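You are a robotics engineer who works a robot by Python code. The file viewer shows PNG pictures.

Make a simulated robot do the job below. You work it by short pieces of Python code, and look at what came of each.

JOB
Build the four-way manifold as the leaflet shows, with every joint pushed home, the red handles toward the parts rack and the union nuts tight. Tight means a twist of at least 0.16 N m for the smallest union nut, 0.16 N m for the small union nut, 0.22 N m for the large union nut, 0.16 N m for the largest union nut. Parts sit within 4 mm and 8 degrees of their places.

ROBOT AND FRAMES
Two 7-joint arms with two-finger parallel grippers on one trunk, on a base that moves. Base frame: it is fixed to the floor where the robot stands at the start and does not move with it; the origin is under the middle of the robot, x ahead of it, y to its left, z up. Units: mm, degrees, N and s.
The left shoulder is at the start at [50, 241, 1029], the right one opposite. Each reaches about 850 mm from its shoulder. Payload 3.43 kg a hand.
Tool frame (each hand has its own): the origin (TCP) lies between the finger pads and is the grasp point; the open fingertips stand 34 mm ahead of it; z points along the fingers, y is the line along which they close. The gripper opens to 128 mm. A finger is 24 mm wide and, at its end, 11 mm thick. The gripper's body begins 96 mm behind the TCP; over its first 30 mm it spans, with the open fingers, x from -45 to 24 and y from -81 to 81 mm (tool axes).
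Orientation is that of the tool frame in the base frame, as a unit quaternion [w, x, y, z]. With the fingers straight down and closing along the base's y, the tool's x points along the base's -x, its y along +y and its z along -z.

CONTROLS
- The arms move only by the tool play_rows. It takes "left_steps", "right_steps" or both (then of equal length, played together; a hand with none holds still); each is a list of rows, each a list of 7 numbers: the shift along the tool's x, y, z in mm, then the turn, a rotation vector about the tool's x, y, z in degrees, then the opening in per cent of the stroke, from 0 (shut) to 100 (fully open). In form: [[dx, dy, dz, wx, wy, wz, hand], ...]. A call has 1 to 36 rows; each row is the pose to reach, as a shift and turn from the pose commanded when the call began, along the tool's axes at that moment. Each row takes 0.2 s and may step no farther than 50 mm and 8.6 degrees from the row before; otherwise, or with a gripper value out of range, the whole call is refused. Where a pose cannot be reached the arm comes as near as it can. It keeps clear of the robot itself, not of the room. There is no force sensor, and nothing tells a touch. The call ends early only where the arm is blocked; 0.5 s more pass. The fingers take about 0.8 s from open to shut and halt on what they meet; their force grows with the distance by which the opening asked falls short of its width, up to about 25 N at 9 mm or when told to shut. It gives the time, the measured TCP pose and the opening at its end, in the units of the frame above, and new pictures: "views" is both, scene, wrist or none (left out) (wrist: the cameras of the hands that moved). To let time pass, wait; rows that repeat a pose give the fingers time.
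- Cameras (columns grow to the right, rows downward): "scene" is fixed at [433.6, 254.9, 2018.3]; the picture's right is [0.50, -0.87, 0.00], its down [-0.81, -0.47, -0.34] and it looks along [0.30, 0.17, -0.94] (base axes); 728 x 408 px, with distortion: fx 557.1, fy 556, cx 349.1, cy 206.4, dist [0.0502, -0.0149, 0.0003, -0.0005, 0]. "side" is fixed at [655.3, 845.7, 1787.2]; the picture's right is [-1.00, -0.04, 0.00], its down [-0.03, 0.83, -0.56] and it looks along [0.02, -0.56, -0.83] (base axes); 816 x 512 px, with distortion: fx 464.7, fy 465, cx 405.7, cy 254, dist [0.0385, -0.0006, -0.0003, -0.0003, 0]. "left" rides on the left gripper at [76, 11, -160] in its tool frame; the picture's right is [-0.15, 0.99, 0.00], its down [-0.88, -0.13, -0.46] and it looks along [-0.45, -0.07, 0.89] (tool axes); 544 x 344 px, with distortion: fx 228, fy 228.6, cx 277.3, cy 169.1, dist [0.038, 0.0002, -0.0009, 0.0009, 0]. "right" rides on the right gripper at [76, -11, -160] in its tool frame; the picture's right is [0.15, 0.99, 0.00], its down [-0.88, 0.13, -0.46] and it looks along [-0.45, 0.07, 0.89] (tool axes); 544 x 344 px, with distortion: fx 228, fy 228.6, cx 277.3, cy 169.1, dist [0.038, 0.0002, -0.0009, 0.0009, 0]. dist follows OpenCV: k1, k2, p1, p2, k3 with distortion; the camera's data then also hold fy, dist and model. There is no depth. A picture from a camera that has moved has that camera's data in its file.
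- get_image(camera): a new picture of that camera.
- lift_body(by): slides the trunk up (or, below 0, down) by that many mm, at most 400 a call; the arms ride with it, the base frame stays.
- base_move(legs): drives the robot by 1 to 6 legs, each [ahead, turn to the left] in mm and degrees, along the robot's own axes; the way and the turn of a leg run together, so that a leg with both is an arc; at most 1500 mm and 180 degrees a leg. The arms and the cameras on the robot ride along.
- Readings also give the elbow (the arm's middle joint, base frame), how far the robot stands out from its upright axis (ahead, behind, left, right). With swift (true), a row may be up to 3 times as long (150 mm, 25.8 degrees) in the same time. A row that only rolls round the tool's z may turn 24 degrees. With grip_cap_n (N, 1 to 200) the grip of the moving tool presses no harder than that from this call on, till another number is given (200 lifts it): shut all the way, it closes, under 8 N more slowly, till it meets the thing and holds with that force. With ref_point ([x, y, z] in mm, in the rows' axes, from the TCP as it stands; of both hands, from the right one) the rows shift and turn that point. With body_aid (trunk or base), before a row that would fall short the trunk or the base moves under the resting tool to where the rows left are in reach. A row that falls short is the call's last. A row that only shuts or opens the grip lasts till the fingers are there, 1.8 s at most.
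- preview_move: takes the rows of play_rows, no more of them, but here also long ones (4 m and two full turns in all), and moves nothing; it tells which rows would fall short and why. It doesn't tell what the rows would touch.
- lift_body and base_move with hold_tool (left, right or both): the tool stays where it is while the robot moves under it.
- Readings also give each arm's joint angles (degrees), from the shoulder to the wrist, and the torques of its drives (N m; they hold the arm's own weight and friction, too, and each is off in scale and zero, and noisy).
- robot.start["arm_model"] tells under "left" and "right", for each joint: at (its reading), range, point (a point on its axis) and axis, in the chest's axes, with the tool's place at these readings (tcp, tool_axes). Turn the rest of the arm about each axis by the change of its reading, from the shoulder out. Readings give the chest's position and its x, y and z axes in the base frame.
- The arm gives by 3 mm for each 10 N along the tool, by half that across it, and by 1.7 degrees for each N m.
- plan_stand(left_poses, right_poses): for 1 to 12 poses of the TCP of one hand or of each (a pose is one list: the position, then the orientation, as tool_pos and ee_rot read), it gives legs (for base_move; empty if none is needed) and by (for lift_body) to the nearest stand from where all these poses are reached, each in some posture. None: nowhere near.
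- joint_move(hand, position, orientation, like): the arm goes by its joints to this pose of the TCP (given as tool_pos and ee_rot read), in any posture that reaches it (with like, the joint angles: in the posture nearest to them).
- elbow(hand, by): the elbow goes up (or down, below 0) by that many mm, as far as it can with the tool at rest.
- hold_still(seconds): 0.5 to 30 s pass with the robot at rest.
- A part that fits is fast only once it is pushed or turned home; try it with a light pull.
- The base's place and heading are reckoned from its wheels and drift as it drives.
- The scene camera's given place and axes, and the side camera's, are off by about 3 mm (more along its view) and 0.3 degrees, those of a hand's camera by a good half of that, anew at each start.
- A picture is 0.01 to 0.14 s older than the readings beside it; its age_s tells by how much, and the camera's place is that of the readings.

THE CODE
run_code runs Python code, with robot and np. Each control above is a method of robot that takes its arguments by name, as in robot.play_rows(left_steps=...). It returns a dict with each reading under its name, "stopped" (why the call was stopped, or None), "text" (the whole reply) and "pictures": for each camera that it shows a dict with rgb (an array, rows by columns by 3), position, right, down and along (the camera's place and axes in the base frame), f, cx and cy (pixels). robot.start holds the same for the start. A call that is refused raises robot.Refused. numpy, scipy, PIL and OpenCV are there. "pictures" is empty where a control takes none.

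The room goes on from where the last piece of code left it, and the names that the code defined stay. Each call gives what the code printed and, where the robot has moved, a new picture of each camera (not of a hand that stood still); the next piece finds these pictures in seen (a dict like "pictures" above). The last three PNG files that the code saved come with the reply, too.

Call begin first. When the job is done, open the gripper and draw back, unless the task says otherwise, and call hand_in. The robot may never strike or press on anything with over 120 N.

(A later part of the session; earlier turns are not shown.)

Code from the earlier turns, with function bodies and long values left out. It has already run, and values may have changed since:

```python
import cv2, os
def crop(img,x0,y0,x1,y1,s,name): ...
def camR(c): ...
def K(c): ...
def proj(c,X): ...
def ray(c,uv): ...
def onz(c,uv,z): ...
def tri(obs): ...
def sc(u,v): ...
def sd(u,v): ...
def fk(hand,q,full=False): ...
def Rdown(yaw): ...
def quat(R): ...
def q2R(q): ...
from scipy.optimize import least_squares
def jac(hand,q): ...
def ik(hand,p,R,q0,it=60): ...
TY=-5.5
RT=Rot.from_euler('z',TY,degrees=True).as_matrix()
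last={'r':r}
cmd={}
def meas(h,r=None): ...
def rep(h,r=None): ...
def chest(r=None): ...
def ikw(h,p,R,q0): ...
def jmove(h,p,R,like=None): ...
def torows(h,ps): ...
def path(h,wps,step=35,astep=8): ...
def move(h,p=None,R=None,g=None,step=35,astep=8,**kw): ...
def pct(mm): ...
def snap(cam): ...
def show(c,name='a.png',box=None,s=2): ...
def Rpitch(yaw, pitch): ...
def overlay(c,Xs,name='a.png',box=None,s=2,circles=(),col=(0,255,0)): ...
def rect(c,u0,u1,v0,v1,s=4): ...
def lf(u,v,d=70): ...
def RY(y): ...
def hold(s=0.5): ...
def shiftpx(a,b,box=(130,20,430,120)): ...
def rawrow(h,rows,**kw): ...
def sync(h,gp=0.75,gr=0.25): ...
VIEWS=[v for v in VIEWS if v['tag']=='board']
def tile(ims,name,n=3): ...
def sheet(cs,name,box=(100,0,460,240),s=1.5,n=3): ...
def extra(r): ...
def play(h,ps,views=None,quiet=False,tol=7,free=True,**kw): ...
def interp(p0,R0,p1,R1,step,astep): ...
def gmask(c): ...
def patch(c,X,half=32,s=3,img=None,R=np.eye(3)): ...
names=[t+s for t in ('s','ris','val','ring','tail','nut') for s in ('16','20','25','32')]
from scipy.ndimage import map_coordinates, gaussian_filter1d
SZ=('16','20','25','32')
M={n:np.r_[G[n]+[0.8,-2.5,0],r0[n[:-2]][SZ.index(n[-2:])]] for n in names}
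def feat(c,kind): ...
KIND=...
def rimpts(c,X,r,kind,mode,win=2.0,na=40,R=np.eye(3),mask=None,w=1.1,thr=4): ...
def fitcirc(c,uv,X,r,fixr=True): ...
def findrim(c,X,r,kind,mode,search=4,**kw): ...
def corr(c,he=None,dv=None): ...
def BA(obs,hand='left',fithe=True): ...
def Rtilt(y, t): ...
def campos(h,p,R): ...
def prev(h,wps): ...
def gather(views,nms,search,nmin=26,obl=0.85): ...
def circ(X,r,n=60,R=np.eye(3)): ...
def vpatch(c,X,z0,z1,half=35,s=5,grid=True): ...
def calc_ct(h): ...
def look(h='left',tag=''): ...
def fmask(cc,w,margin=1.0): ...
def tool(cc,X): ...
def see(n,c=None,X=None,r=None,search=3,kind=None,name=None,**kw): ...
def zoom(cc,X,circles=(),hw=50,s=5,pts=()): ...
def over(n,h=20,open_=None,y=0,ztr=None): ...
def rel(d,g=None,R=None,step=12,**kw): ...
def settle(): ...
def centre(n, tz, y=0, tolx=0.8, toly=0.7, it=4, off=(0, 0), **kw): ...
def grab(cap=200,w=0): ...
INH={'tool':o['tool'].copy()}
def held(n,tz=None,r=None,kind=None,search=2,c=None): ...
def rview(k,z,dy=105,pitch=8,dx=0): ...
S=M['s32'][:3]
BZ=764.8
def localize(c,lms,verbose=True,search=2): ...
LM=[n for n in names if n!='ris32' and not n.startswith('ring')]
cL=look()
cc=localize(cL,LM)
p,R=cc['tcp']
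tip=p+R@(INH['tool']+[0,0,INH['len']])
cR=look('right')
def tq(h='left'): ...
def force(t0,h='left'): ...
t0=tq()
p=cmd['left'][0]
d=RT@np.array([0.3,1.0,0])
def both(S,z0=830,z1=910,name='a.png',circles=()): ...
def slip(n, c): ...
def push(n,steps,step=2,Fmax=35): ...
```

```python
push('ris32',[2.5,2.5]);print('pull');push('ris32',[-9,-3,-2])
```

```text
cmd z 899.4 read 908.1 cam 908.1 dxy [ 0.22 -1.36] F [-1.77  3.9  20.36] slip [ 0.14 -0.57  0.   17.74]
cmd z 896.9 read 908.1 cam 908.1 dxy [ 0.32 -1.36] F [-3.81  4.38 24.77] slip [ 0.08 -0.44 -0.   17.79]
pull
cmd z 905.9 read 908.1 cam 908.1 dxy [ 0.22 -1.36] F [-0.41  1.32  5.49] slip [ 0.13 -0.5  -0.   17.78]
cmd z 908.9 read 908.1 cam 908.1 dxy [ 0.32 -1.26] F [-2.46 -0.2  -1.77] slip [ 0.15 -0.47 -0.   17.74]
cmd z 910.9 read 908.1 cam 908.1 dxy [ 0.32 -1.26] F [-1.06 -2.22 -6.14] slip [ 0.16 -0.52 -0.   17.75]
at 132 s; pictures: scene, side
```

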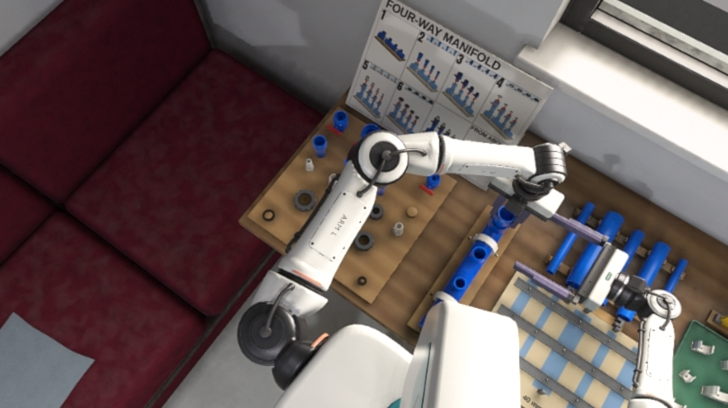

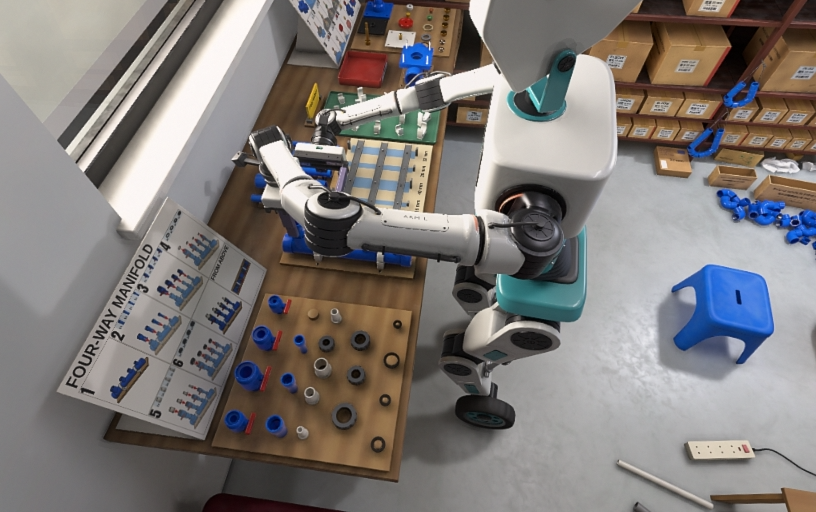

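```python
def release(w,up=45,zneutral=None):
    pm=meas('left')[0];p=cmd['left'][0].copy();p[2]=pm[2] if zneutral is None else zneutral
    play('left',path('left',[(p,None,None,2)]),free=False,quiet=True,tol=16)
    play('left',[(cmd['left'][0],cmd['left'][1],pct(w))]*2,quiet=True,tol=16);INH.clear();settle()
    if up: rel([0,0,up],step=15)
release(62)
DEP=dict(zip(SZ,(14,16,18.5,22)))
HOME={n:M[n].copy() for n in names}
def placed(n,X):
    M[n][:3]=X;c=look();localize(c,[m for m in LM if m!=n]);return see(n,c)
placed('ris32',M['s32'][:3]+[0,0,50])
LM.remove('s32');LM.append('ris32')
def pick(n,tz,open_,ztr,lift,y=0,cap=200,**kw):
    over(n,15,open_,y,ztr);settle()
    o=centre(n,tz,y,**kw);t=o['tool'].copy()
    grab(cap);o2=see(n)
    if n in LM: LM.remove(n)
    INH.clear();INH.update(tool=np.array([t[0],0.3,t[2]]),len=M[n][2]-BZ,n=n)
    p=cmd['left'][0];play('left',path('left',[(p+[0,0,20],None,None,5),([p[0],p[1],lift],None,None,25)]))
    return held(n)
def tipoff(S,name='a.png',rs=None,rt=None):
    cL=look();cc=localize(cL,LM);p,R=cc['tcp']
    tip=p+R@(INH['tool']+[0,0,INH['len']]);e=RT.T@(tip-S[:3]);print('tip-socket',e)
    if name:
        cR=look('right')
        tile([zoom(cc,S,[circ(S,rs),circ(tip,rt)],40,7),vpatch(corr(cR),S,S[2]-25,S[2]+55-1/7,40-1/14,7)],name,2)
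    return e
def carry(S,y,ztr,gap=5):
    p=cmd['left'][0];R=RY(y);t=R@(INH['tool']+[0,0,INH['len']]);q=np.array(S[:3])-t
    play('left',path('left',[([p[0],p[1],ztr],None),([q[0],q[1],ztr],R),(q+[0,0,gap+12],None),(q+[0,0,gap],None,None,6)]));settle()
o=pick('ris25',12,54,960,1000)
INH['shape']=[(0,16),(22,16),(INH['len'],12.5)]
rview('25',878,dx=-10)
S=M['s25'][:3];carry(S,0,1000);e=tipoff(S,rs=14.6,rt=12.5)
```

```text
left t 135.2 p [948.9 159.1 952.8] dp [ 0.44  1.18 -0.3 ] dR [-0.14  0.01 -0.  ] w 62.2 q [ 102.   14. -109.   66.  -73.   81.   54.] stop None
 loc [ 0.56 -0.28 -0.74 -0.05 -0.24 -0.06] [('s25', 35), ('s32', 19), ('val16', 36), ('val25', 33), ('nut16', 36)]
 see ris32 X [947.58 158.72 899.11] tool [-0.59  0.04 53.78] r 18.03 n 37 rms 0.32
left t 139.2 p [920.4 613.3 882.2] dp [-2.14 -0.23 -0.42] dR [ 0.01  0.11 -0.  ] w 54.2 q [ 104.   72. -119.   78.  -82.   75.    9.] stop None
 see ris25 X [921.67 613.73 833.62] tool [ 0.72 -0.58 47.38] r 14.71 n 34 rms 0.23
 see ris25 X [921.67 614.16 833.62] tool [ 0.48 -0.11 13.81] r 14.70 n 36 rms 0.24
 see ris25 X [920.98 613.06 833.62] tool [-0.9  -0.39 11.39] r 14.63 n 36 rms 0.25
 see ris25 X [920.96 613.46 833.62] tool [-0.41  0.35 13.  ] r 14.76 n 38 rms 0.21
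left t 144.5 p [920.6 613.9 845.3] dp [ 0.08 -0.16 -0.04] dR [-0.09  0.   -0.  ] w 31.4 q [  98.   70. -120.   77.  -82.   70.    9.] stop None
 see ris25 X [921.13 613.48 833.62] tool [-0.25  0.31 12.9 ] r 15.12 n 17 rms 0.17
left t 147.1 p [921.6 614.3 999.9] dp [ 1.08  0.24 -0.1 ] dR [-0.09  0.   -0.  ] w 31.4 q [ 117.   72. -114.   78.  -82.   93.    9.] stop None
 see ris25 X [920.82 613.55 987.39] tool [ 0.    0.63 13.  ] r 15.02 n 17 rms 0.20
right t 148.2 p [839.1  59.8 879.2] dp [ 0.78 -4.33  1.2 ] dR [-0.16 -0.05 -0.24] w 128.2 q [ 41.  35. -59.  74. -40.  61. -99.] stop None
left t 152.2 p [860.1 168.2 931.7] dp [ 1.33  0.25 -0.95] dR [ 0.  0. -0.] w 31.4 q [ 104.   21. -110.   92.  -76.   75.   71.] stop None
 loc [-1.05 -0.13 -0.55 -0.13  0.03 -0.01] [('s20', 28), ('ris16', 31), ('val16', 36), ('tail20', 40), ('nut16', 37), ('nut25', 31), ('ris32', 34)]
tip-socket [1.75 0.42 6.04]
at 153 s; pictures: scene, right, left, side, a.png
```

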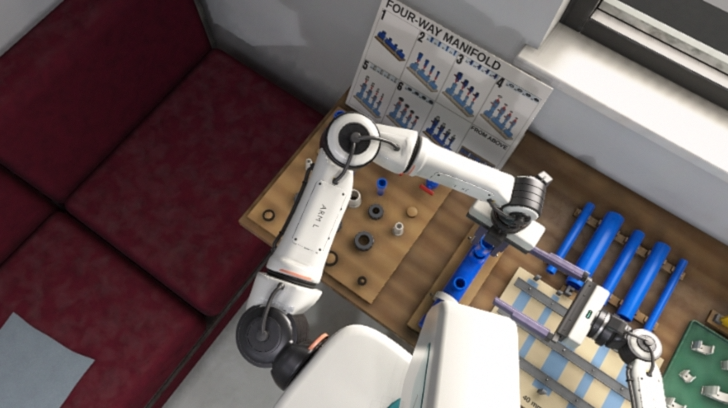

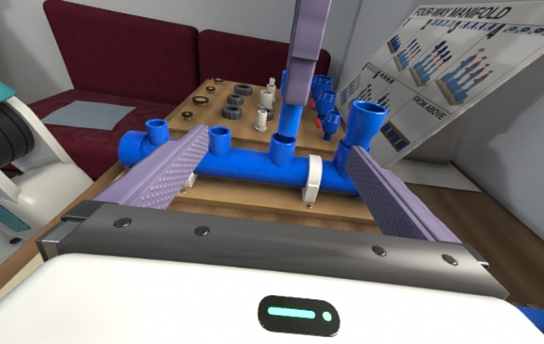

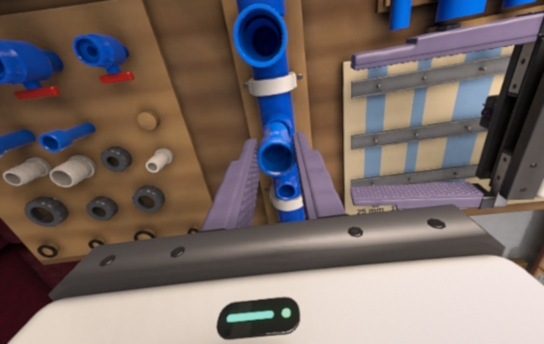

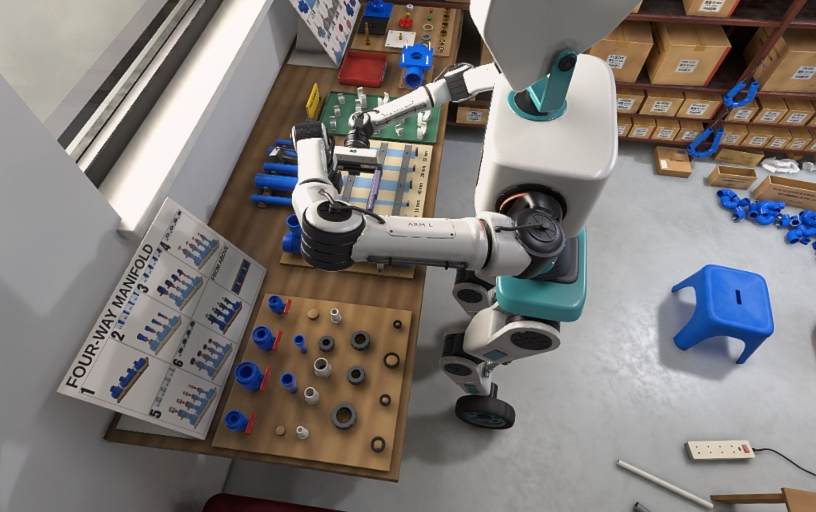

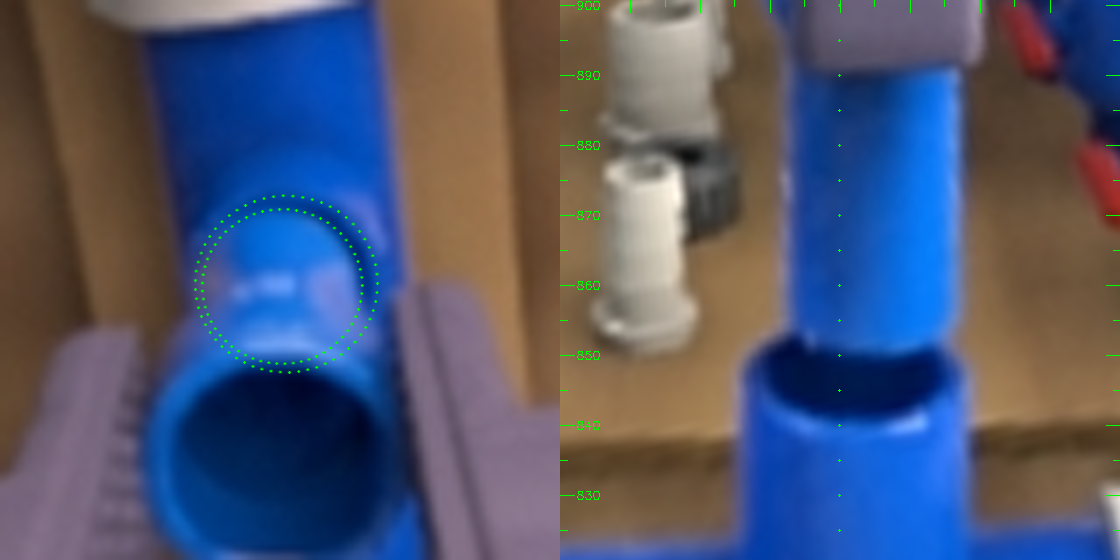

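```python
BIAS=np.array([0.6,0,0])
def align(S,tol=0.7,it=4,gap=4):
    for k in range(it):
        e=RT@tipoff(S,None)+cmd['left'][1]@BIAS
        if np.hypot(*e[:2])<tol: break
        rel([-e[0],-e[1],(gap-e[2]) if abs(gap-e[2])>1.5 else 0],quiet=True);settle()
    return e
def enter(e,depth=5):
    global t0
    t0=np.mean([(hold(0.5),tq())[1] for i in range(2)],0)
    p=cmd['left'][0];d=-np.r_[e[:2],0]
    play('left',path('left',[(p+d+[0,0,-(e[2]+depth)],None,None,1.5)]),free=False,quiet=True);hold(0.5)
    F=force(t0);dp=meas('left')[0]-cmd['left'][0];print('enter F',F,'dp',dp)
    return F[2]<4.5
def seat(n,rem):
    push(n,[rem-3,4,4,4]);print('pull');push(n,[-8,-2.5,-1.5])
e=align(S)
if enter(e): seat('ris25',DEP['25']-5)
both(S,S[2]-15);
```

```text
loc [-1.06 -0.15 -0.54 -0.13  0.01  0.  ] [('s20', 27), ('ris16', 34), ('val16', 36), ('tail20', 40), ('nut16', 36), ('nut25', 31), ('ris32', 34)]
tip-socket [1.77 0.4  6.05]
 loc [-0.01 -0.15  0.83 -0.08  0.02  0.14] [('s20', 27), ('val16', 31), ('tail20', 40), ('nut16', 39), ('nut25', 35), ('ris32', 32)]
tip-socket [-0.71 -0.12  3.37]
enter F [ 0.26 -0.51 -0.45] dp [ 1.91  0.14 -1.1 ]
cmd z 912.6 read 911.4 cam 912.3 dxy [-0.69  0.14] F [ 0.56 -1.14 -1.66] slip [ 0.83 -0.02  0.   14.63]
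cmd z 908.6 read 908.6 cam 907.6 dxy [-0.39 -1.56] F [-1.74  0.35  0.42] slip [ 0.89 -0.16 -0.   14.63]
cmd z 904.6 read 908.6 cam 907.5 dxy [-0.39 -1.56] F [-1.24  1.86  8.91] slip [ 0.9  -0.17 -0.   14.63]
cmd z 900.6 read 908.6 cam 907.6 dxy [-0.39 -1.56] F [-3.36  3.13 15.7 ] slip [ 0.88 -0.06 -0.   14.63]
pull
cmd z 908.6 read 908.6 cam 907.6 dxy [-0.39 -1.46] F [-1.89 -1.56 -2.39] slip [ 0.87 -0.17 -0.   14.61]
cmd z 911.1 read 908.6 cam 907.6 dxy [-0.39 -1.46] F [-0.85 -1.4  -9.37] slip [ 0.87 -0.19 -0.   14.61]
cmd z 912.6 read 908.6 cam 907.6 dxy [-0.39 -1.46] F [  0.59  -4.24 -13.34] slip [ 0.89 -0.09 -0.   14.63]
at 165 s; pictures: scene, left, side, a.png
```

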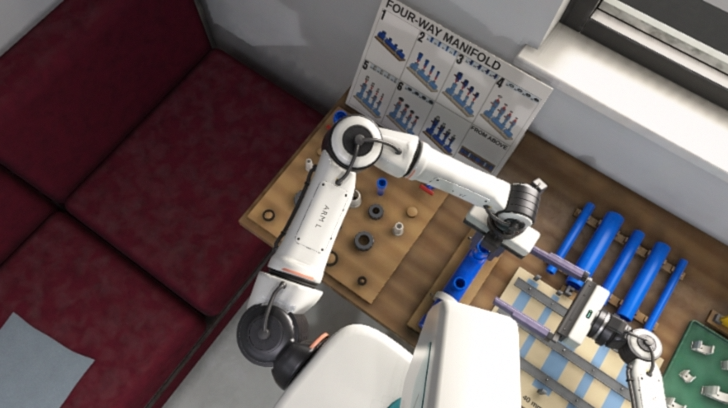

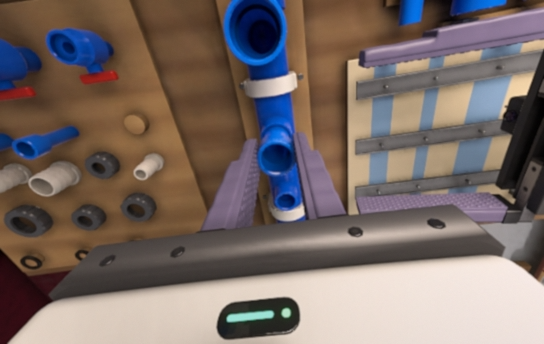

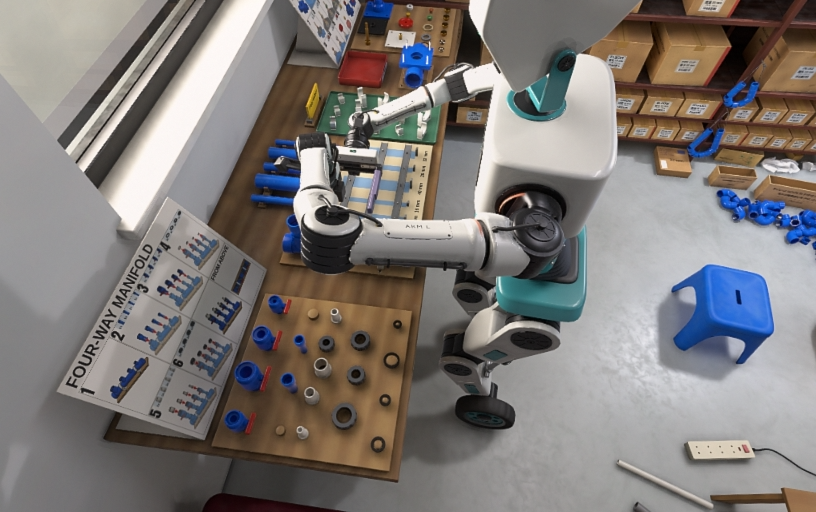

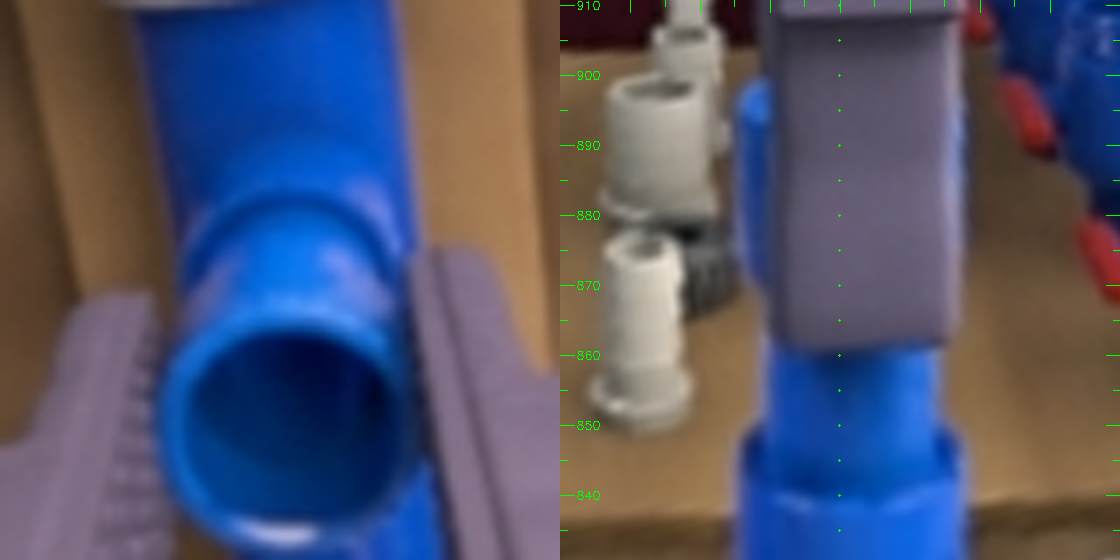

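```python
def seat(n,rem,Fh=18):
    def st(dz):
        p=cmd['left'][0];play('left',path('left',[(p+[0,0,-dz],None,None,2)]),free=False,quiet=True,tol=16);hold(0.5)
        F=force(t0);pm=meas('left')[0];c=look()
        print('cmd z %.1f read %.1f cam %.1f'%(cmd['left'][0][2],pm[2],corr(c)['tcp'][0][2]),'dxy',(pm-cmd['left'][0])[:2],'F',F,'slip',slip(n,c));return F[2]
    F=st(rem-2)
    for k in range(5):
        F=st(4 if F<12 else 2.5)
        if F>Fh: break
    print('pull');F=st(-F/2.2)
    F=st(-(F+6)/2.3)
    return F
release(54);placed('ris25',M['s25'][:3]+[0,0,50]);LM.remove('s25');LM.append('ris25')
o=pick('ris20',14,48,970,1000)
INH['shape']=[(0,13.5),(20,13.5),(INH['len'],10)]
rview('20',876,dx=-10)
S=M['s20'][:3];carry(S,0,1000);e=align(S);tipoff(S,rs=12.1,rt=10)
```

```text
left t 168.8 p [856.  169.4 950.7] dp [-1.45 -0.66 -2.24] dR [-0.17  0.03 -0.  ] w 54.0 q [ 108.   22. -110.   93.  -74.   76.   71.] stop None
 loc [ 0.7  -0.02 -0.43 -0.12  0.01  0.06] [('s20', 35), ('ris16', 34), ('val16', 36), ('val25', 20), ('tail20', 39), ('nut16', 40), ('nut25', 35), ('ris32', 34)]
 see ris25 X [858.65 167.61 895.83] tool [ 2.03  2.05 56.27] r 14.67 n 39 rms 0.24
left t 172.1 p [917.2 521.3 880. ] dp [ 3.5  -2.57 -0.12] dR [-0.11  0.01 -0.  ] w 48.1 q [ 106.   66. -121.   89.  -83.   74.   25.] stop None
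 see ris20 X [913.77 523.06 831.12] tool [-4.52 -1.62 49.08] r 12.17 n 34 rms 0.14
 see ris20 X [912.63 524.38 831.12] tool [ 0.77  0.47 16.51] r 12.21 n 36 rms 0.20
 see ris20 X [913.1  523.97 831.12] tool [ 0.31 -0.29 13.77] r 12.14 n 37 rms 0.21
left t 176.3 p [912.1 523.  844.4] dp [-0.07 -0.06 -0.01] dR [ 0.27  0.25 -0.  ] w 26.1 q [ 101.   66. -122.   89.  -85.   69.   26.] stop None
 see ris20 X [912.8  525.35 831.12] tool [-0.33 -0.12 14.68] r 12.48 n 14 rms 0.22
left t 179.1 p [911.7 524.  999. ] dp [-0.47  0.94 -1.  ] dR [ 0.27  0.25 -0.  ] w 26.1 q [ 116.   68. -113.   90.  -81.   92.   25.] stop None
 see ris20 X [912.24 523.51 985.96] tool [ 0.58  0.86 13.77] r 12.39 n 17 rms 0.25
right t 180.2 p [757.5  72.4 874.6] dp [-1.55  0.49 -1.4 ] dR [-0.05 -0.17 -0.24] w 128.2 q [  32.   46.  -60.   94.  -39.   52. -100.] stop None
left t 183.7 p [778.7 175.6 927.9] dp [-0.09 -0.19 -0.65] dR [ 0.23 -0.01 -0.  ] w 26.1 q [ 108.   24. -112.  110.  -79.   72.   86.] stop None
 loc [-0.88  0.17  0.17 -0.01  0.02  0.09] [('s16', 27), ('tail20', 40), ('nut16', 38), ('nut25', 36), ('ris25', 40)]
tip-socket [-0.46  0.03  4.64]
 loc [-0.89  0.17  0.23 -0.01  0.02  0.08] [('s16', 28), ('tail20', 40), ('nut16', 39), ('nut25', 36), ('ris25', 40)]
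tip-socket [-0.47  0.02  4.69]
at 184 s; pictures: scene, right, left, side, a.png
```

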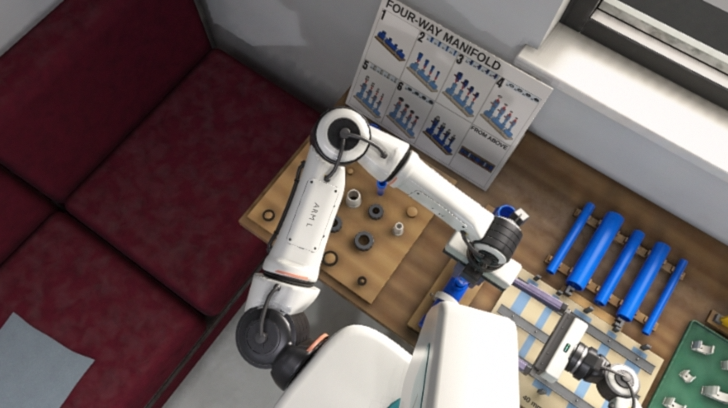

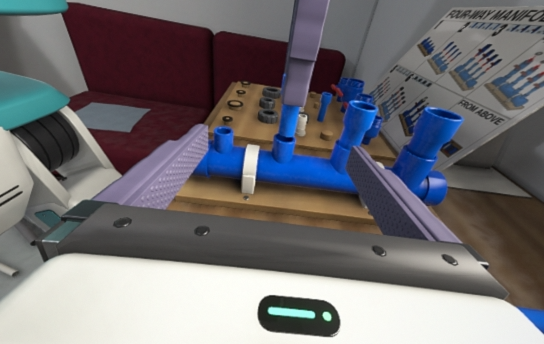

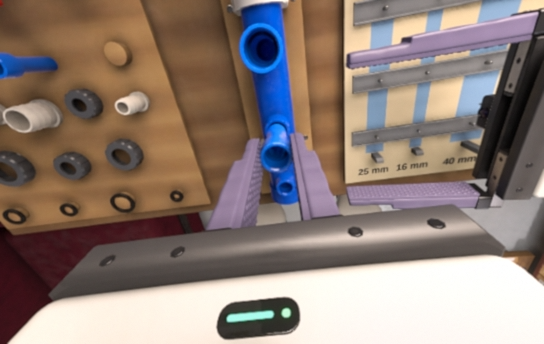

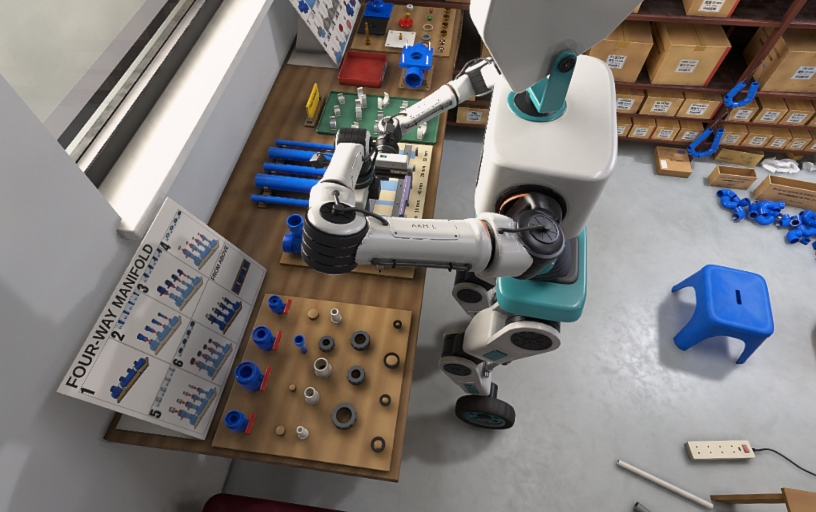

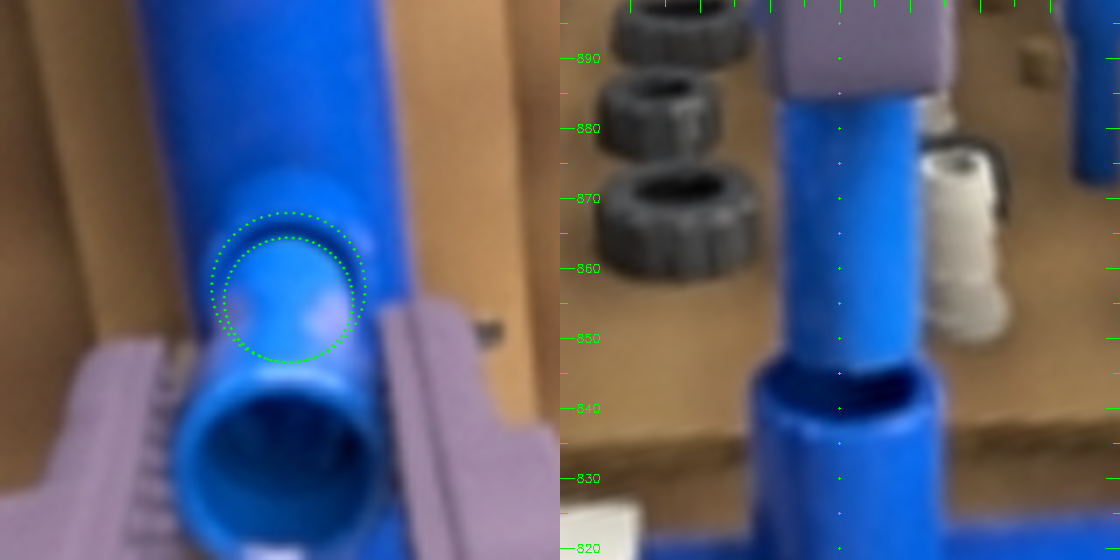

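```python
e[:2]+=RT[:2,:2]@[0.4,0]
assert enter(e)
F=seat('ris20',DEP['20']-5);print('expected',S[2]+50+INH['tool'][2])
assert F<-3
release(48);placed('ris20',M['s20'][:3]+[0,0,50]);LM.remove('s20');LM.append('ris20')
o=pick('ris16',15,44,970,1000)
INH['shape']=[(0,11.5),(18,11.5),(INH['len'],8)]
rview('16',876,dx=15)
S=M['s16'][:3];carry(S,0,1000);e=align(S);tipoff(S,rs=10.1,rt=8)
```

```text
enter F [ 0.07 -0.45 -0.9 ] dp [-0.47 -0.7   0.05]
cmd z 909.4 read 908.3 cam 909.9 dxy [ 0.53 -1.4 ] F [ 0.36 -0.83 -1.48] slip [ 0.47  0.07  0.   12.33]
cmd z 905.4 read 905.8 cam 907.8 dxy [ 0.13 -0.3 ] F [ 1.23 -2.    2.02] slip [ 0.82 -0.22 -0.   12.17]
cmd z 901.4 read 905.8 cam 907.8 dxy [ 0.03 -0.5 ] F [ 0.75  1.29 10.73] slip [ 0.78 -0.3   0.   12.16]
cmd z 897.4 read 905.7 cam 906.4 dxy [ 0.03 -0.4 ] F [ 1.39  2.36 20.48] slip [ 1.   -0.75  0.   12.05]
pull
cmd z 906.8 read 905.7 cam 906.3 dxy [ 0.13 -0.4 ] F [ 0.36 -0.51 -2.55] slip [ 0.99 -0.49  0.   12.09]
cmd z 908.3 read 905.7 cam 906.9 dxy [ 0.13 -0.4 ] F [-0.27 -0.68 -6.37] slip [ 0.97 -0.48  0.   12.09]
expected 907.235358662036
left t 198.4 p [778.  175.3 951. ] dp [ 1.35 -0.7  -0.4 ] dR [-0.08 -0.08 -0.03] w 48.2 q [ 110.   24. -110.  111.  -76.   73.   86.] stop None
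 loc [ 0.06 -0.51 -0.86 -0.14 -0.01  0.01] [('s16', 40), ('ris16', 28), ('tail20', 40), ('tail32', 40), ('nut16', 36), ('nut20', 38), ('nut25', 35), ('ris25', 40)]
 see ris20 X [778.93 175.42 893.47] tool [ 1.71  0.28 58.19] r 12.02 n 36 rms 0.18
left t 202.0 p [904.9 431.8 879.8] dp [ 0.09 -2.34  1.76] dR [ 0.24  0.22 -0.  ] w 44.2 q [ 104.   58. -120.   96.  -84.   72.   40.] stop None
 see ris16 X [904.73 434.   829.04] tool [-1.38 -1.59 51.25] r 10.26 n 35 rms 0.21
 see ris16 X [905.46 433.4  829.04] tool [ 1.48  1.08 14.  ] r 10.09 n 36 rms 0.17
 see ris16 X [903.11 434.38 829.04] tool [-0.82 -0.13 14.99] r 10.24 n 36 rms 0.23
 see ris16 X [904.7  434.38 829.04] tool [ 0.34  1.3  14.71] r 10.21 n 36 rms 0.14
 see ris16 X [905.11 434.44 829.04] tool [-0.28 -0.38 14.84] r 10.21 n 35 rms 0.17
left t 208.3 p [903.8 434.3 844. ] dp [ 0.07  0.03 -0.03] dR [-0.18 -0.16 -0.  ] w 22.0 q [ 101.   57. -122.   95.  -86.   66.   40.] stop None
 see ris16 X [904.99 433.72 829.04] tool [-0.32  0.43 14.84] r 10.36 n 14 rms 0.17
left t 210.9 p [903.4 433.7 997.8] dp [-0.33 -0.57 -2.2 ] dR [ 0.17 -0.07 -0.  ] w 22.0 q [ 116.   60. -114.   97.  -77.   88.   39.] stop None
 see ris16 X [901.85 432.76 984.07] tool [ 0.06  1.09 14.84] r 10.23 n 15 rms 0.30
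right t 211.7 p [708.9  78.7 875.2] dp [-0.58  1.84 -0.8 ] dR [ 0.02 -0.11 -0.18] w 128.2 q [  26.   51.  -59.  104.  -40.   47. -101.] stop None
left t 215.1 p [704.3 181.8 926.9] dp [-0.62 -1.29  1.52] dR [ 0.11 -0.12 -0.  ] w 22.0 q [ 112.   22. -113.  124.  -80.   67.  101.] stop None
 loc [ 0.24 -1.5  -0.26 -0.18  0.14 -0.03] [('tail20', 39), ('nut16', 36), ('nut20', 35), ('nut25', 38), ('ris20', 40)]
tip-socket [-0.56 -0.47  7.45]
 loc [ 0.26 -1.5  -0.22 -0.18  0.15 -0.03] [('tail20', 39), ('nut16', 36), ('nut20', 34), ('nut25', 37), ('ris20', 40)]
tip-socket [-0.56 -0.48  7.49]
at 216 s; pictures: scene, right, left, side, a.png
```

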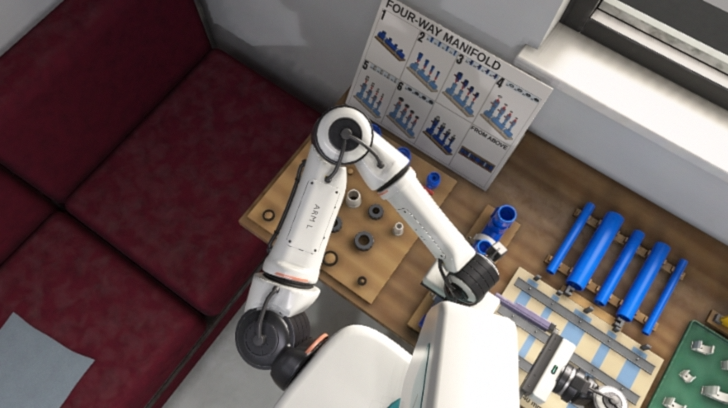

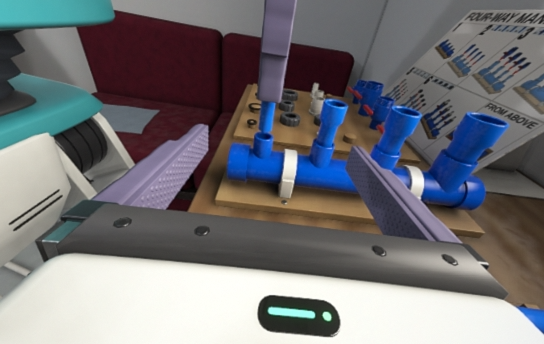

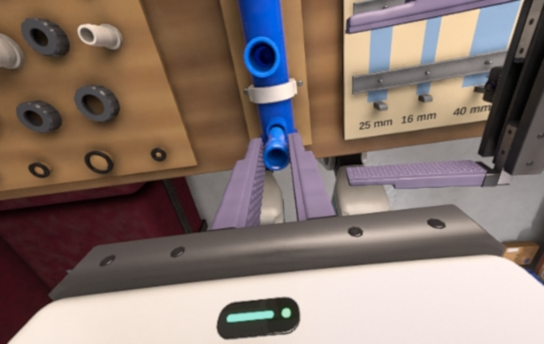

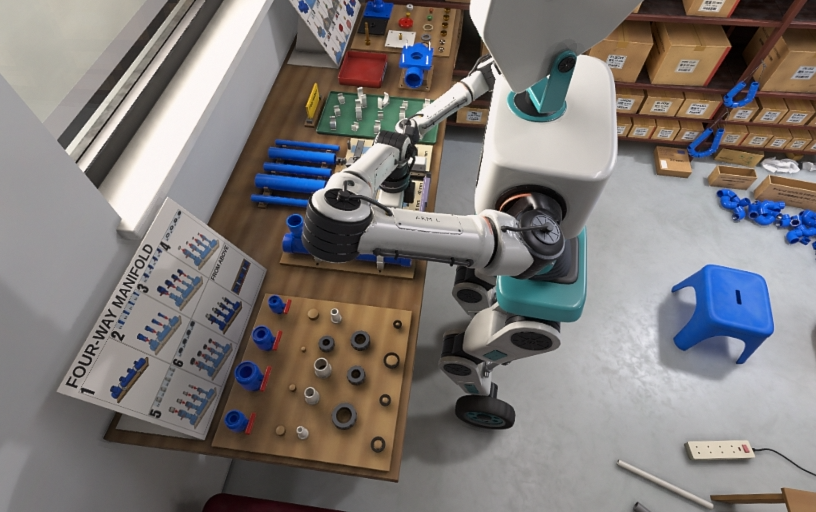

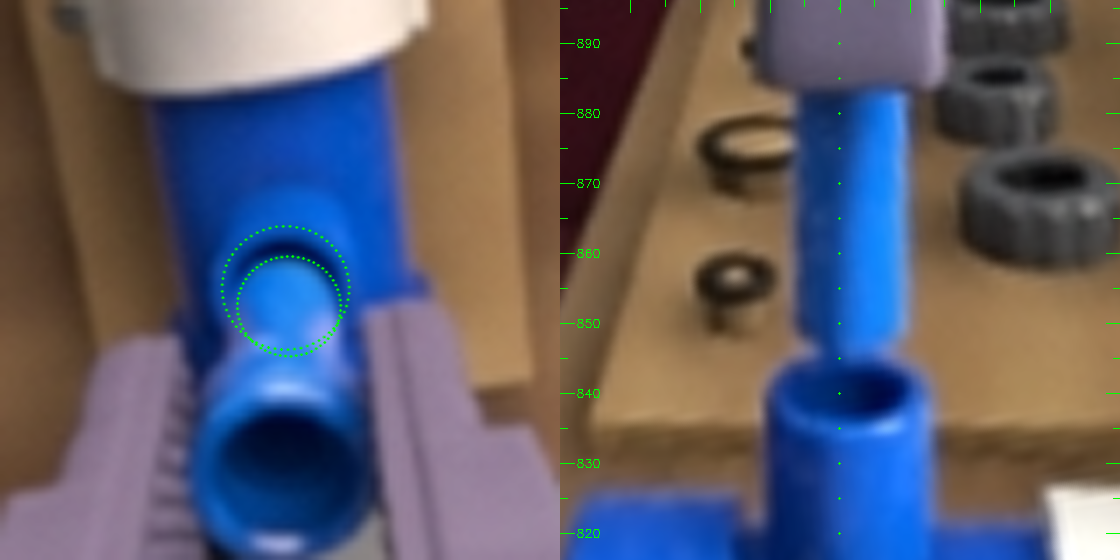

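```python
e[:2]+=RT[:2,:2]@[0.4,0]
assert enter(e)
F=seat('ris16',DEP['16']-5);print('expected',S[2]+50+INH['tool'][2])
assert F<-3
release(44);placed('ris16',M['s16'][:3]+[0,0,50]);LM.remove('s16');LM.append('ris16')
over('val32',15,72,0,990);settle();o=see('val32')
def handle_dir(cc,X,zh,dirv):
    # principal axis of the red bar, rectified at height zh
    im,m=patch(cc,np.r_[X[:2],zh],45,3);im=im.astype(int)
    red=(im[...,0]>70)&(im[...,0]>2.2*im[...,1])&(im[...,0]>2.0*im[...,2])
    nl,lab,st,ce=cv2.connectedComponentsWithStats(red.astype(np.uint8))
    best=None
    for i in range(1,nl):
        xy=np.array([-(ce[i][1]-135)/3,-(ce[i][0]-135)/3])
        if st[i,4]>300 and xy@dirv[:2]>10 and (best is None or np.linalg.norm(xy)<best[0]): best=(np.linalg.norm(xy),i,xy)
    if best is None: return None
    v,u=np.where(lab==best[1]);Q=np.c_[-(v-135)/3,-(u-135)/3];w,V=np.linalg.eigh(np.cov(Q.T));nv=V[:,0]*np.sign(V[:,0]@dirv[:2])
    return np.degrees(np.arctan2(nv[1],nv[0]))-TY,np.sqrt(12*w[1]),best[2]
for k,zh in zip(SZ,(795,799,804,811)):
    print(k,[np.round(handle_dir(corr(v),HOME['val'+k],zh,-RT[:,0])[0]%360,1) for v in VIEWS[:3]+[VIEWS[-1]] if handle_dir(corr(v),HOME['val'+k],zh,-RT[:,0])])
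tile([zoom(o['cc'],o['X'],[circ(o['X'],o['r'])],60)],'a.png',1)
```

```text
enter F [-2.57 -1.61  0.6 ] dp [ 0.86 -0.07  0.79]
cmd z 907.3 read 908.9 cam 910.4 dxy [ 0.86 -0.17] F [-1.59 -1.28  0.28] slip [ 1.02 -0.39 -0.    9.93]
cmd z 903.3 read 905.6 cam 906.2 dxy [-1.04  0.13] F [-3.55 -1.29  2.35] slip [ 0.86 -0.3  -0.    9.88]
cmd z 899.3 read 905.6 cam 906.3 dxy [-1.14 -0.07] F [-0.3   3.52 16.68] slip [ 0.94 -0.42  0.    9.89]
cmd z 896.8 read 905.4 cam 906.1 dxy [-0.94  0.13] F [-3.57  3.15 21.21] slip [ 0.8  -0.62  0.    9.96]
pull
cmd z 906.5 read 905.4 cam 905.8 dxy [-0.84  0.13] F [-4.06 -2.75 -3.54] slip [ 0.74 -0.62 -0.    9.94]
cmd z 907.5 read 905.4 cam 905.9 dxy [-0.94  0.23] F [-2.91 -5.71 -9.55] slip [ 0.75 -0.51 -0.    9.99]
expected 906.1375318079043
left t 230.1 p [705.6 182.  950.9] dp [ 0.17 -0.46 -0.86] dR [-0.1   0.11 -0.09] w 44.0 q [ 114.   24. -111.  124.  -77.   69.   99.] stop None
 loc [-0.25  1.53  0.06 -0.16  0.19 -0.05] [('s16', 22), ('tail20', 39), ('nut16', 37), ('nut20', 33), ('nut25', 39), ('ris20', 40)]
 see ris16 X [704.09 183.17 891.29] tool [-1.06  0.2  60.39] r 10.07 n 38 rms 0.15
left t 234.1 p [997.1 516.2 897.9] dp [-1.24  0.85  0.56] dR [-0.11  0.12 -0.12] w 71.9 q [ 100.   52. -116.   64.  -76.   76.   14.] stop None
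 see val32 X [998.41 515.42 848.34] tool [ 0.82  1.33 48.67] r 20.53 n 36 rms 0.24
16 [np.float64(178.6), np.float64(179.0), np.float64(178.9), np.float64(176.8)]
20 [np.float64(180.4), np.float64(180.6), np.float64(181.4), np.float64(183.7)]
25 [np.float64(178.9), np.float64(178.3), np.float64(179.7), np.float64(178.5)]
32 [np.float64(178.6), np.float64(180.4), np.float64(180.5), np.float64(191.3)]
at 235 s; pictures: scene, left, side, a.png
```

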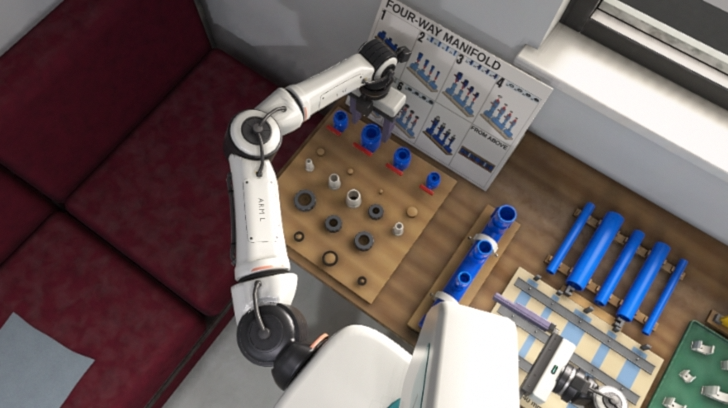

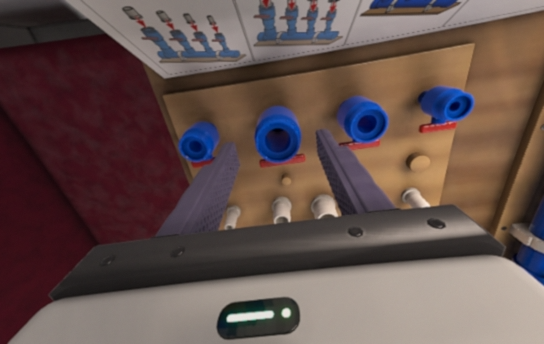

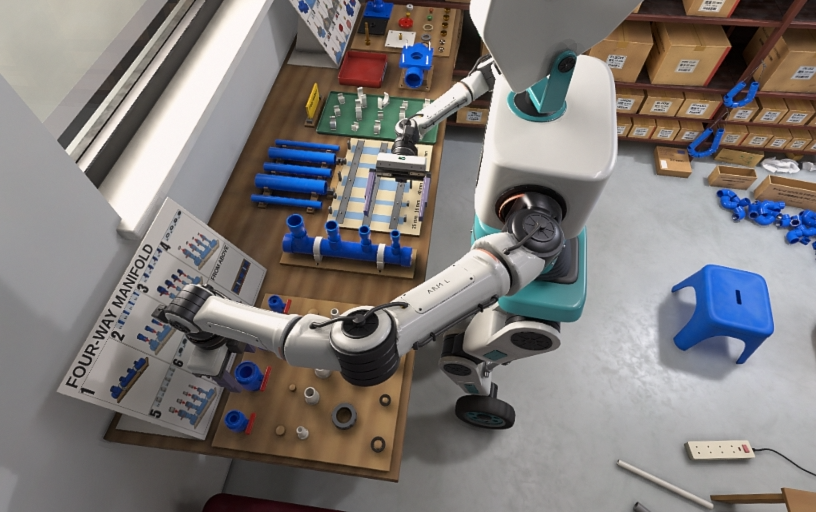

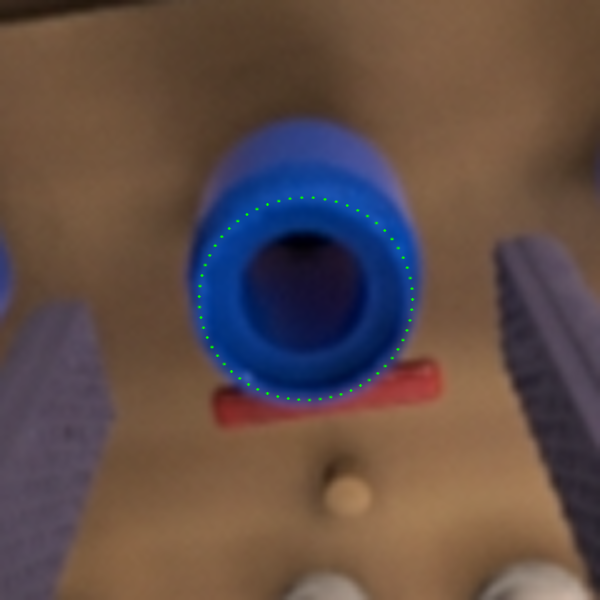

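```python
LM=[n for n in LM if n!='s16']
o=pick('val32',-4,72,None,1025)
INH['shape']=[(0,22),(14,24),(58,24),(INH['len'],16)]
rview('32',925,dx=-10)
S=M['ris32'][:3];carry(S,-90,1025,gap=7);e=tipoff(S,rs=18.1,rt=16)
```

```text
left t 235.1 p [998.7 515.9 896.2] dp [ 0.36  0.55 -1.88] dR [-0.11  0.01 -0.12] w 71.9 q [ 100.   52. -116.   64.  -76.   76.   14.] stop None
 see val32 X [996.06 514.52 848.34] tool [-1.61  0.09 48.8 ] r 20.72 n 35 rms 0.19
 see val32 X [997.55 515.65 848.34] tool [ 0.59  0.02 -5.04] r 20.52 n 37 rms 0.25
left t 238.6 p [997.4 514.3 844.3] dp [ 0.04 -0.03  0.28] dR [-0.09 -0.02 -0.09] w 47.1 q [  92.   50. -116.   62.  -76.   69.   13.] stop None
 see val32 X [997.62 515.79 848.34] tool [ 0.68  0.02 -4.94] r 20.71 n 23 rms 0.19
left t 241.3 p [ 995.7  519.  1025. ] dp [-1.66  4.67  0.  ] dR [-0.2  -0.02 -0.09] w 47.1 q [ 112.   52. -112.   64.  -76.   91.   14.] stop None
 see val32 X [ 995.31  519.11 1030.26] tool [ 0.75  0.11 -5.04] r 20.75 n 23 rms 0.20
right t 243.1 p [929.8  57.8 926.7] dp [1.73 2.58 1.7 ] dR [ 0.19 -0.03  0.33] w 128.2 q [ 56.  21. -59.  46. -39.  74. -99.] stop None
left t 246.6 p [948.8 158.6 983.7] dp [ 0.36 -0.74 -0.91] dR [-0.16  0.01  0.31] w 47.1 q [ 102.   14. -104.   66.  -74.   85.  -36.] stop None
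 loc [-0.3  -0.21 -0.38 -0.   -0.02 -0.03] [('ris25', 38), ('ris20', 38), ('ris16', 35)]
tip-socket [ 0.52 -0.44  6.03]
at 247 s; pictures: scene, right, left, side, a.png
```

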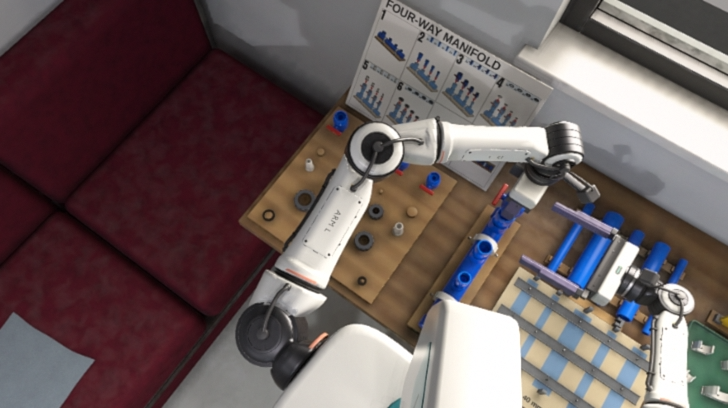

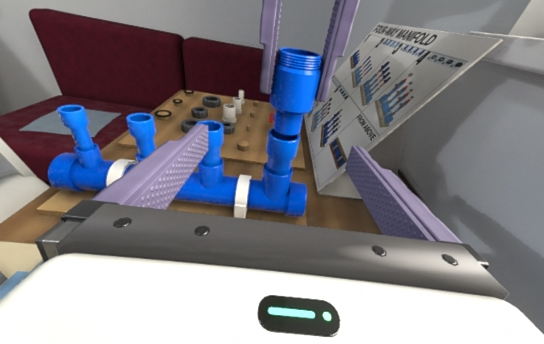

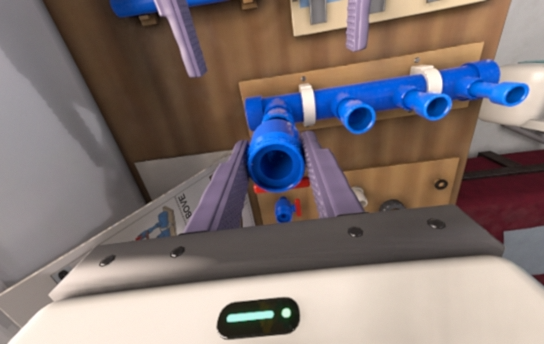

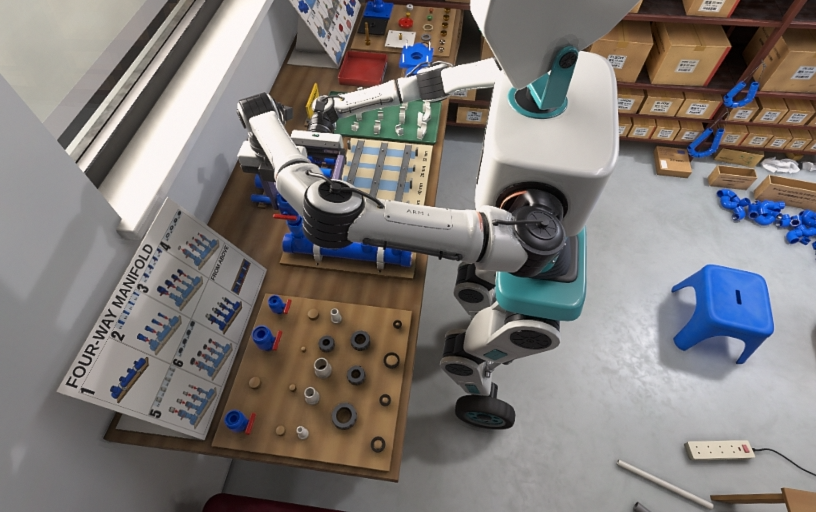

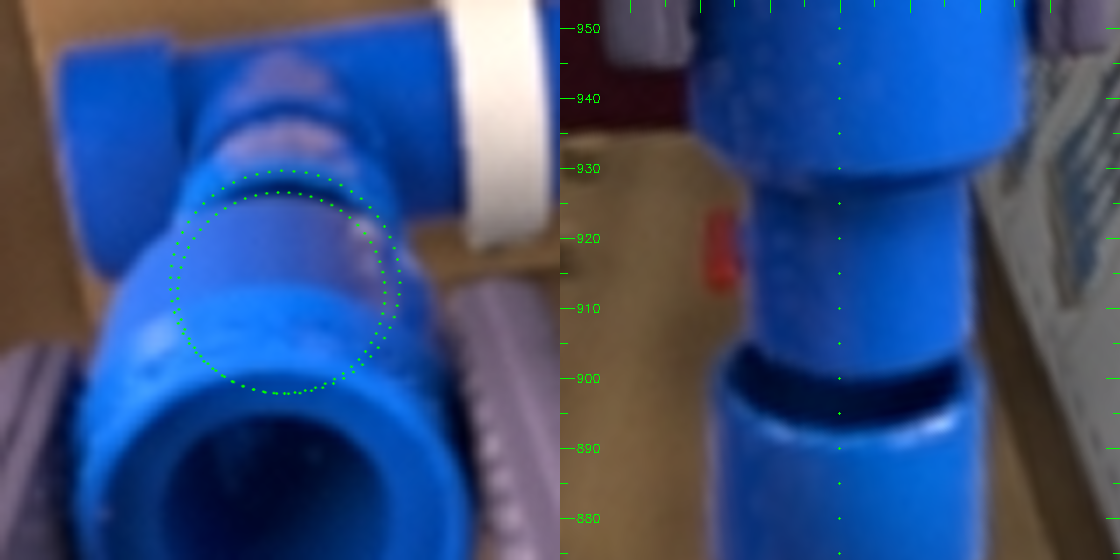

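```python
def silh(cR,S,z0,z1,r,col='blue',win=4):
    im=vpatch(corr(cR),S,z0,z1,35,5,False).astype(float)
    f={'blue':im[...,2]-im[...,0],'white':im[...,2],'any':None}[col]
    u=np.arange(im.shape[1])/5-35
    g=gaussian_filter1d(f.mean(0),2.5,order=1)
    L=np.abs(u+r)<win;Rr=np.abs(u-r)<win
    def pk(g,m):
        w=np.clip(g-0.5*g[m].max(),0,None)*m;return (w*u).sum()/w.sum(),g[m].max()
    a,ga=pk(g,L);b,gb=pk(-g,Rr)
    return (a+b)/2,(b-a)/2,min(ga,gb)
def xoff(S,gap,rt,rs,col='blue',zs=(-14,-6),zt=(5,12)):
    cR=look('right');a=silh(cR,S,S[2]+gap+zt[0],S[2]+gap+zt[1],rt,col,6);b=silh(cR,S,S[2]+zs[0],S[2]+zs[1],rs,'blue',6)
    print(' side',np.round(a,2),np.round(b,2),'dx %.2f'%(a[0]-b[0]))
    ok=abs(a[1]-rt)<1.2 and abs(b[1]-rs)<1.2
    return a[0]-b[0] if ok else None
def align2(S,rt,rs,tol=0.7,it=5,gap=4.5,**kw):
    for k in range(it):
        e=tipoff(S,None)+RT.T@cmd['left'][1]@BIAS
        dx=xoff(S,e[2],rt,rs,**kw)
        if dx is not None and abs(dx-e[0])<2.0: e[0]=dx
        print(' e',e);e=RT@e
        if np.hypot(*e[:2])<tol or k==it-1: break
        rel([-e[0],-e[1],(gap-e[2]) if abs(gap-e[2])>1.5 else 0],quiet=True);settle()
    return e
e=align2(S,16,19.7)
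assert enter(e)
F=seat('val32',DEP['32']-5);print('expected',S[2]-22+INH['len']+INH['tool'][2])
both(S,S[2]-15);
```

```text
loc [-0.37 -0.2  -0.41 -0.01 -0.01 -0.04] [('ris25', 38), ('ris20', 38), ('ris16', 36)]
tip-socket [ 0.44 -0.43  6.  ]
 side [ 2.57 16.06  8.64] [ 1.12 19.14  7.12] dx 1.45
 e [ 1.45 -1.03  6.  ]
 loc [-0.07 -0.11 -0.76 -0.01 -0.05 -0.02] [('ris25', 39), ('ris20', 37), ('ris16', 34)]
tip-socket [-0.68  0.55  5.85]
 side [ 1.17 15.65  9.24] [ 1.08 19.12  7.08] dx 0.09
 e [ 0.09 -0.05  5.85]
enter F [-4.44  0.24  0.17] dp [ 0.04 -0.79 -0.04]
cmd z 955.8 read 962.8 cam 962.3 dxy [ 0.04 -1.09] F [-3.84  2.78 13.78] slip [ 0.08 -0.83  0.   20.63]
cmd z 953.3 read 962.4 cam 961.9 dxy [-0.06 -1.19] F [-4.01  3.32 16.98] slip [ 0.09 -0.84  0.   20.64]
cmd z 950.8 read 960.3 cam 961.5 dxy [-0.56 -1.29] F [-4.75  2.06 21.13] slip [ 0.12 -0.83  0.   20.6 ]
pull
cmd z 960.4 read 960.2 cam 959.9 dxy [-0.36 -1.39] F [-4.74  0.59  2.12] slip [ 0.12 -0.82  0.   20.64]
cmd z 964.0 read 961.1 cam 960.7 dxy [ 0.44 -0.89] F [-3.8  -0.83 -6.21] slip [ 0.12 -0.82 -0.   20.57]
expected 955.6084375066904
at 259 s; pictures: scene, left, side, a.png
```

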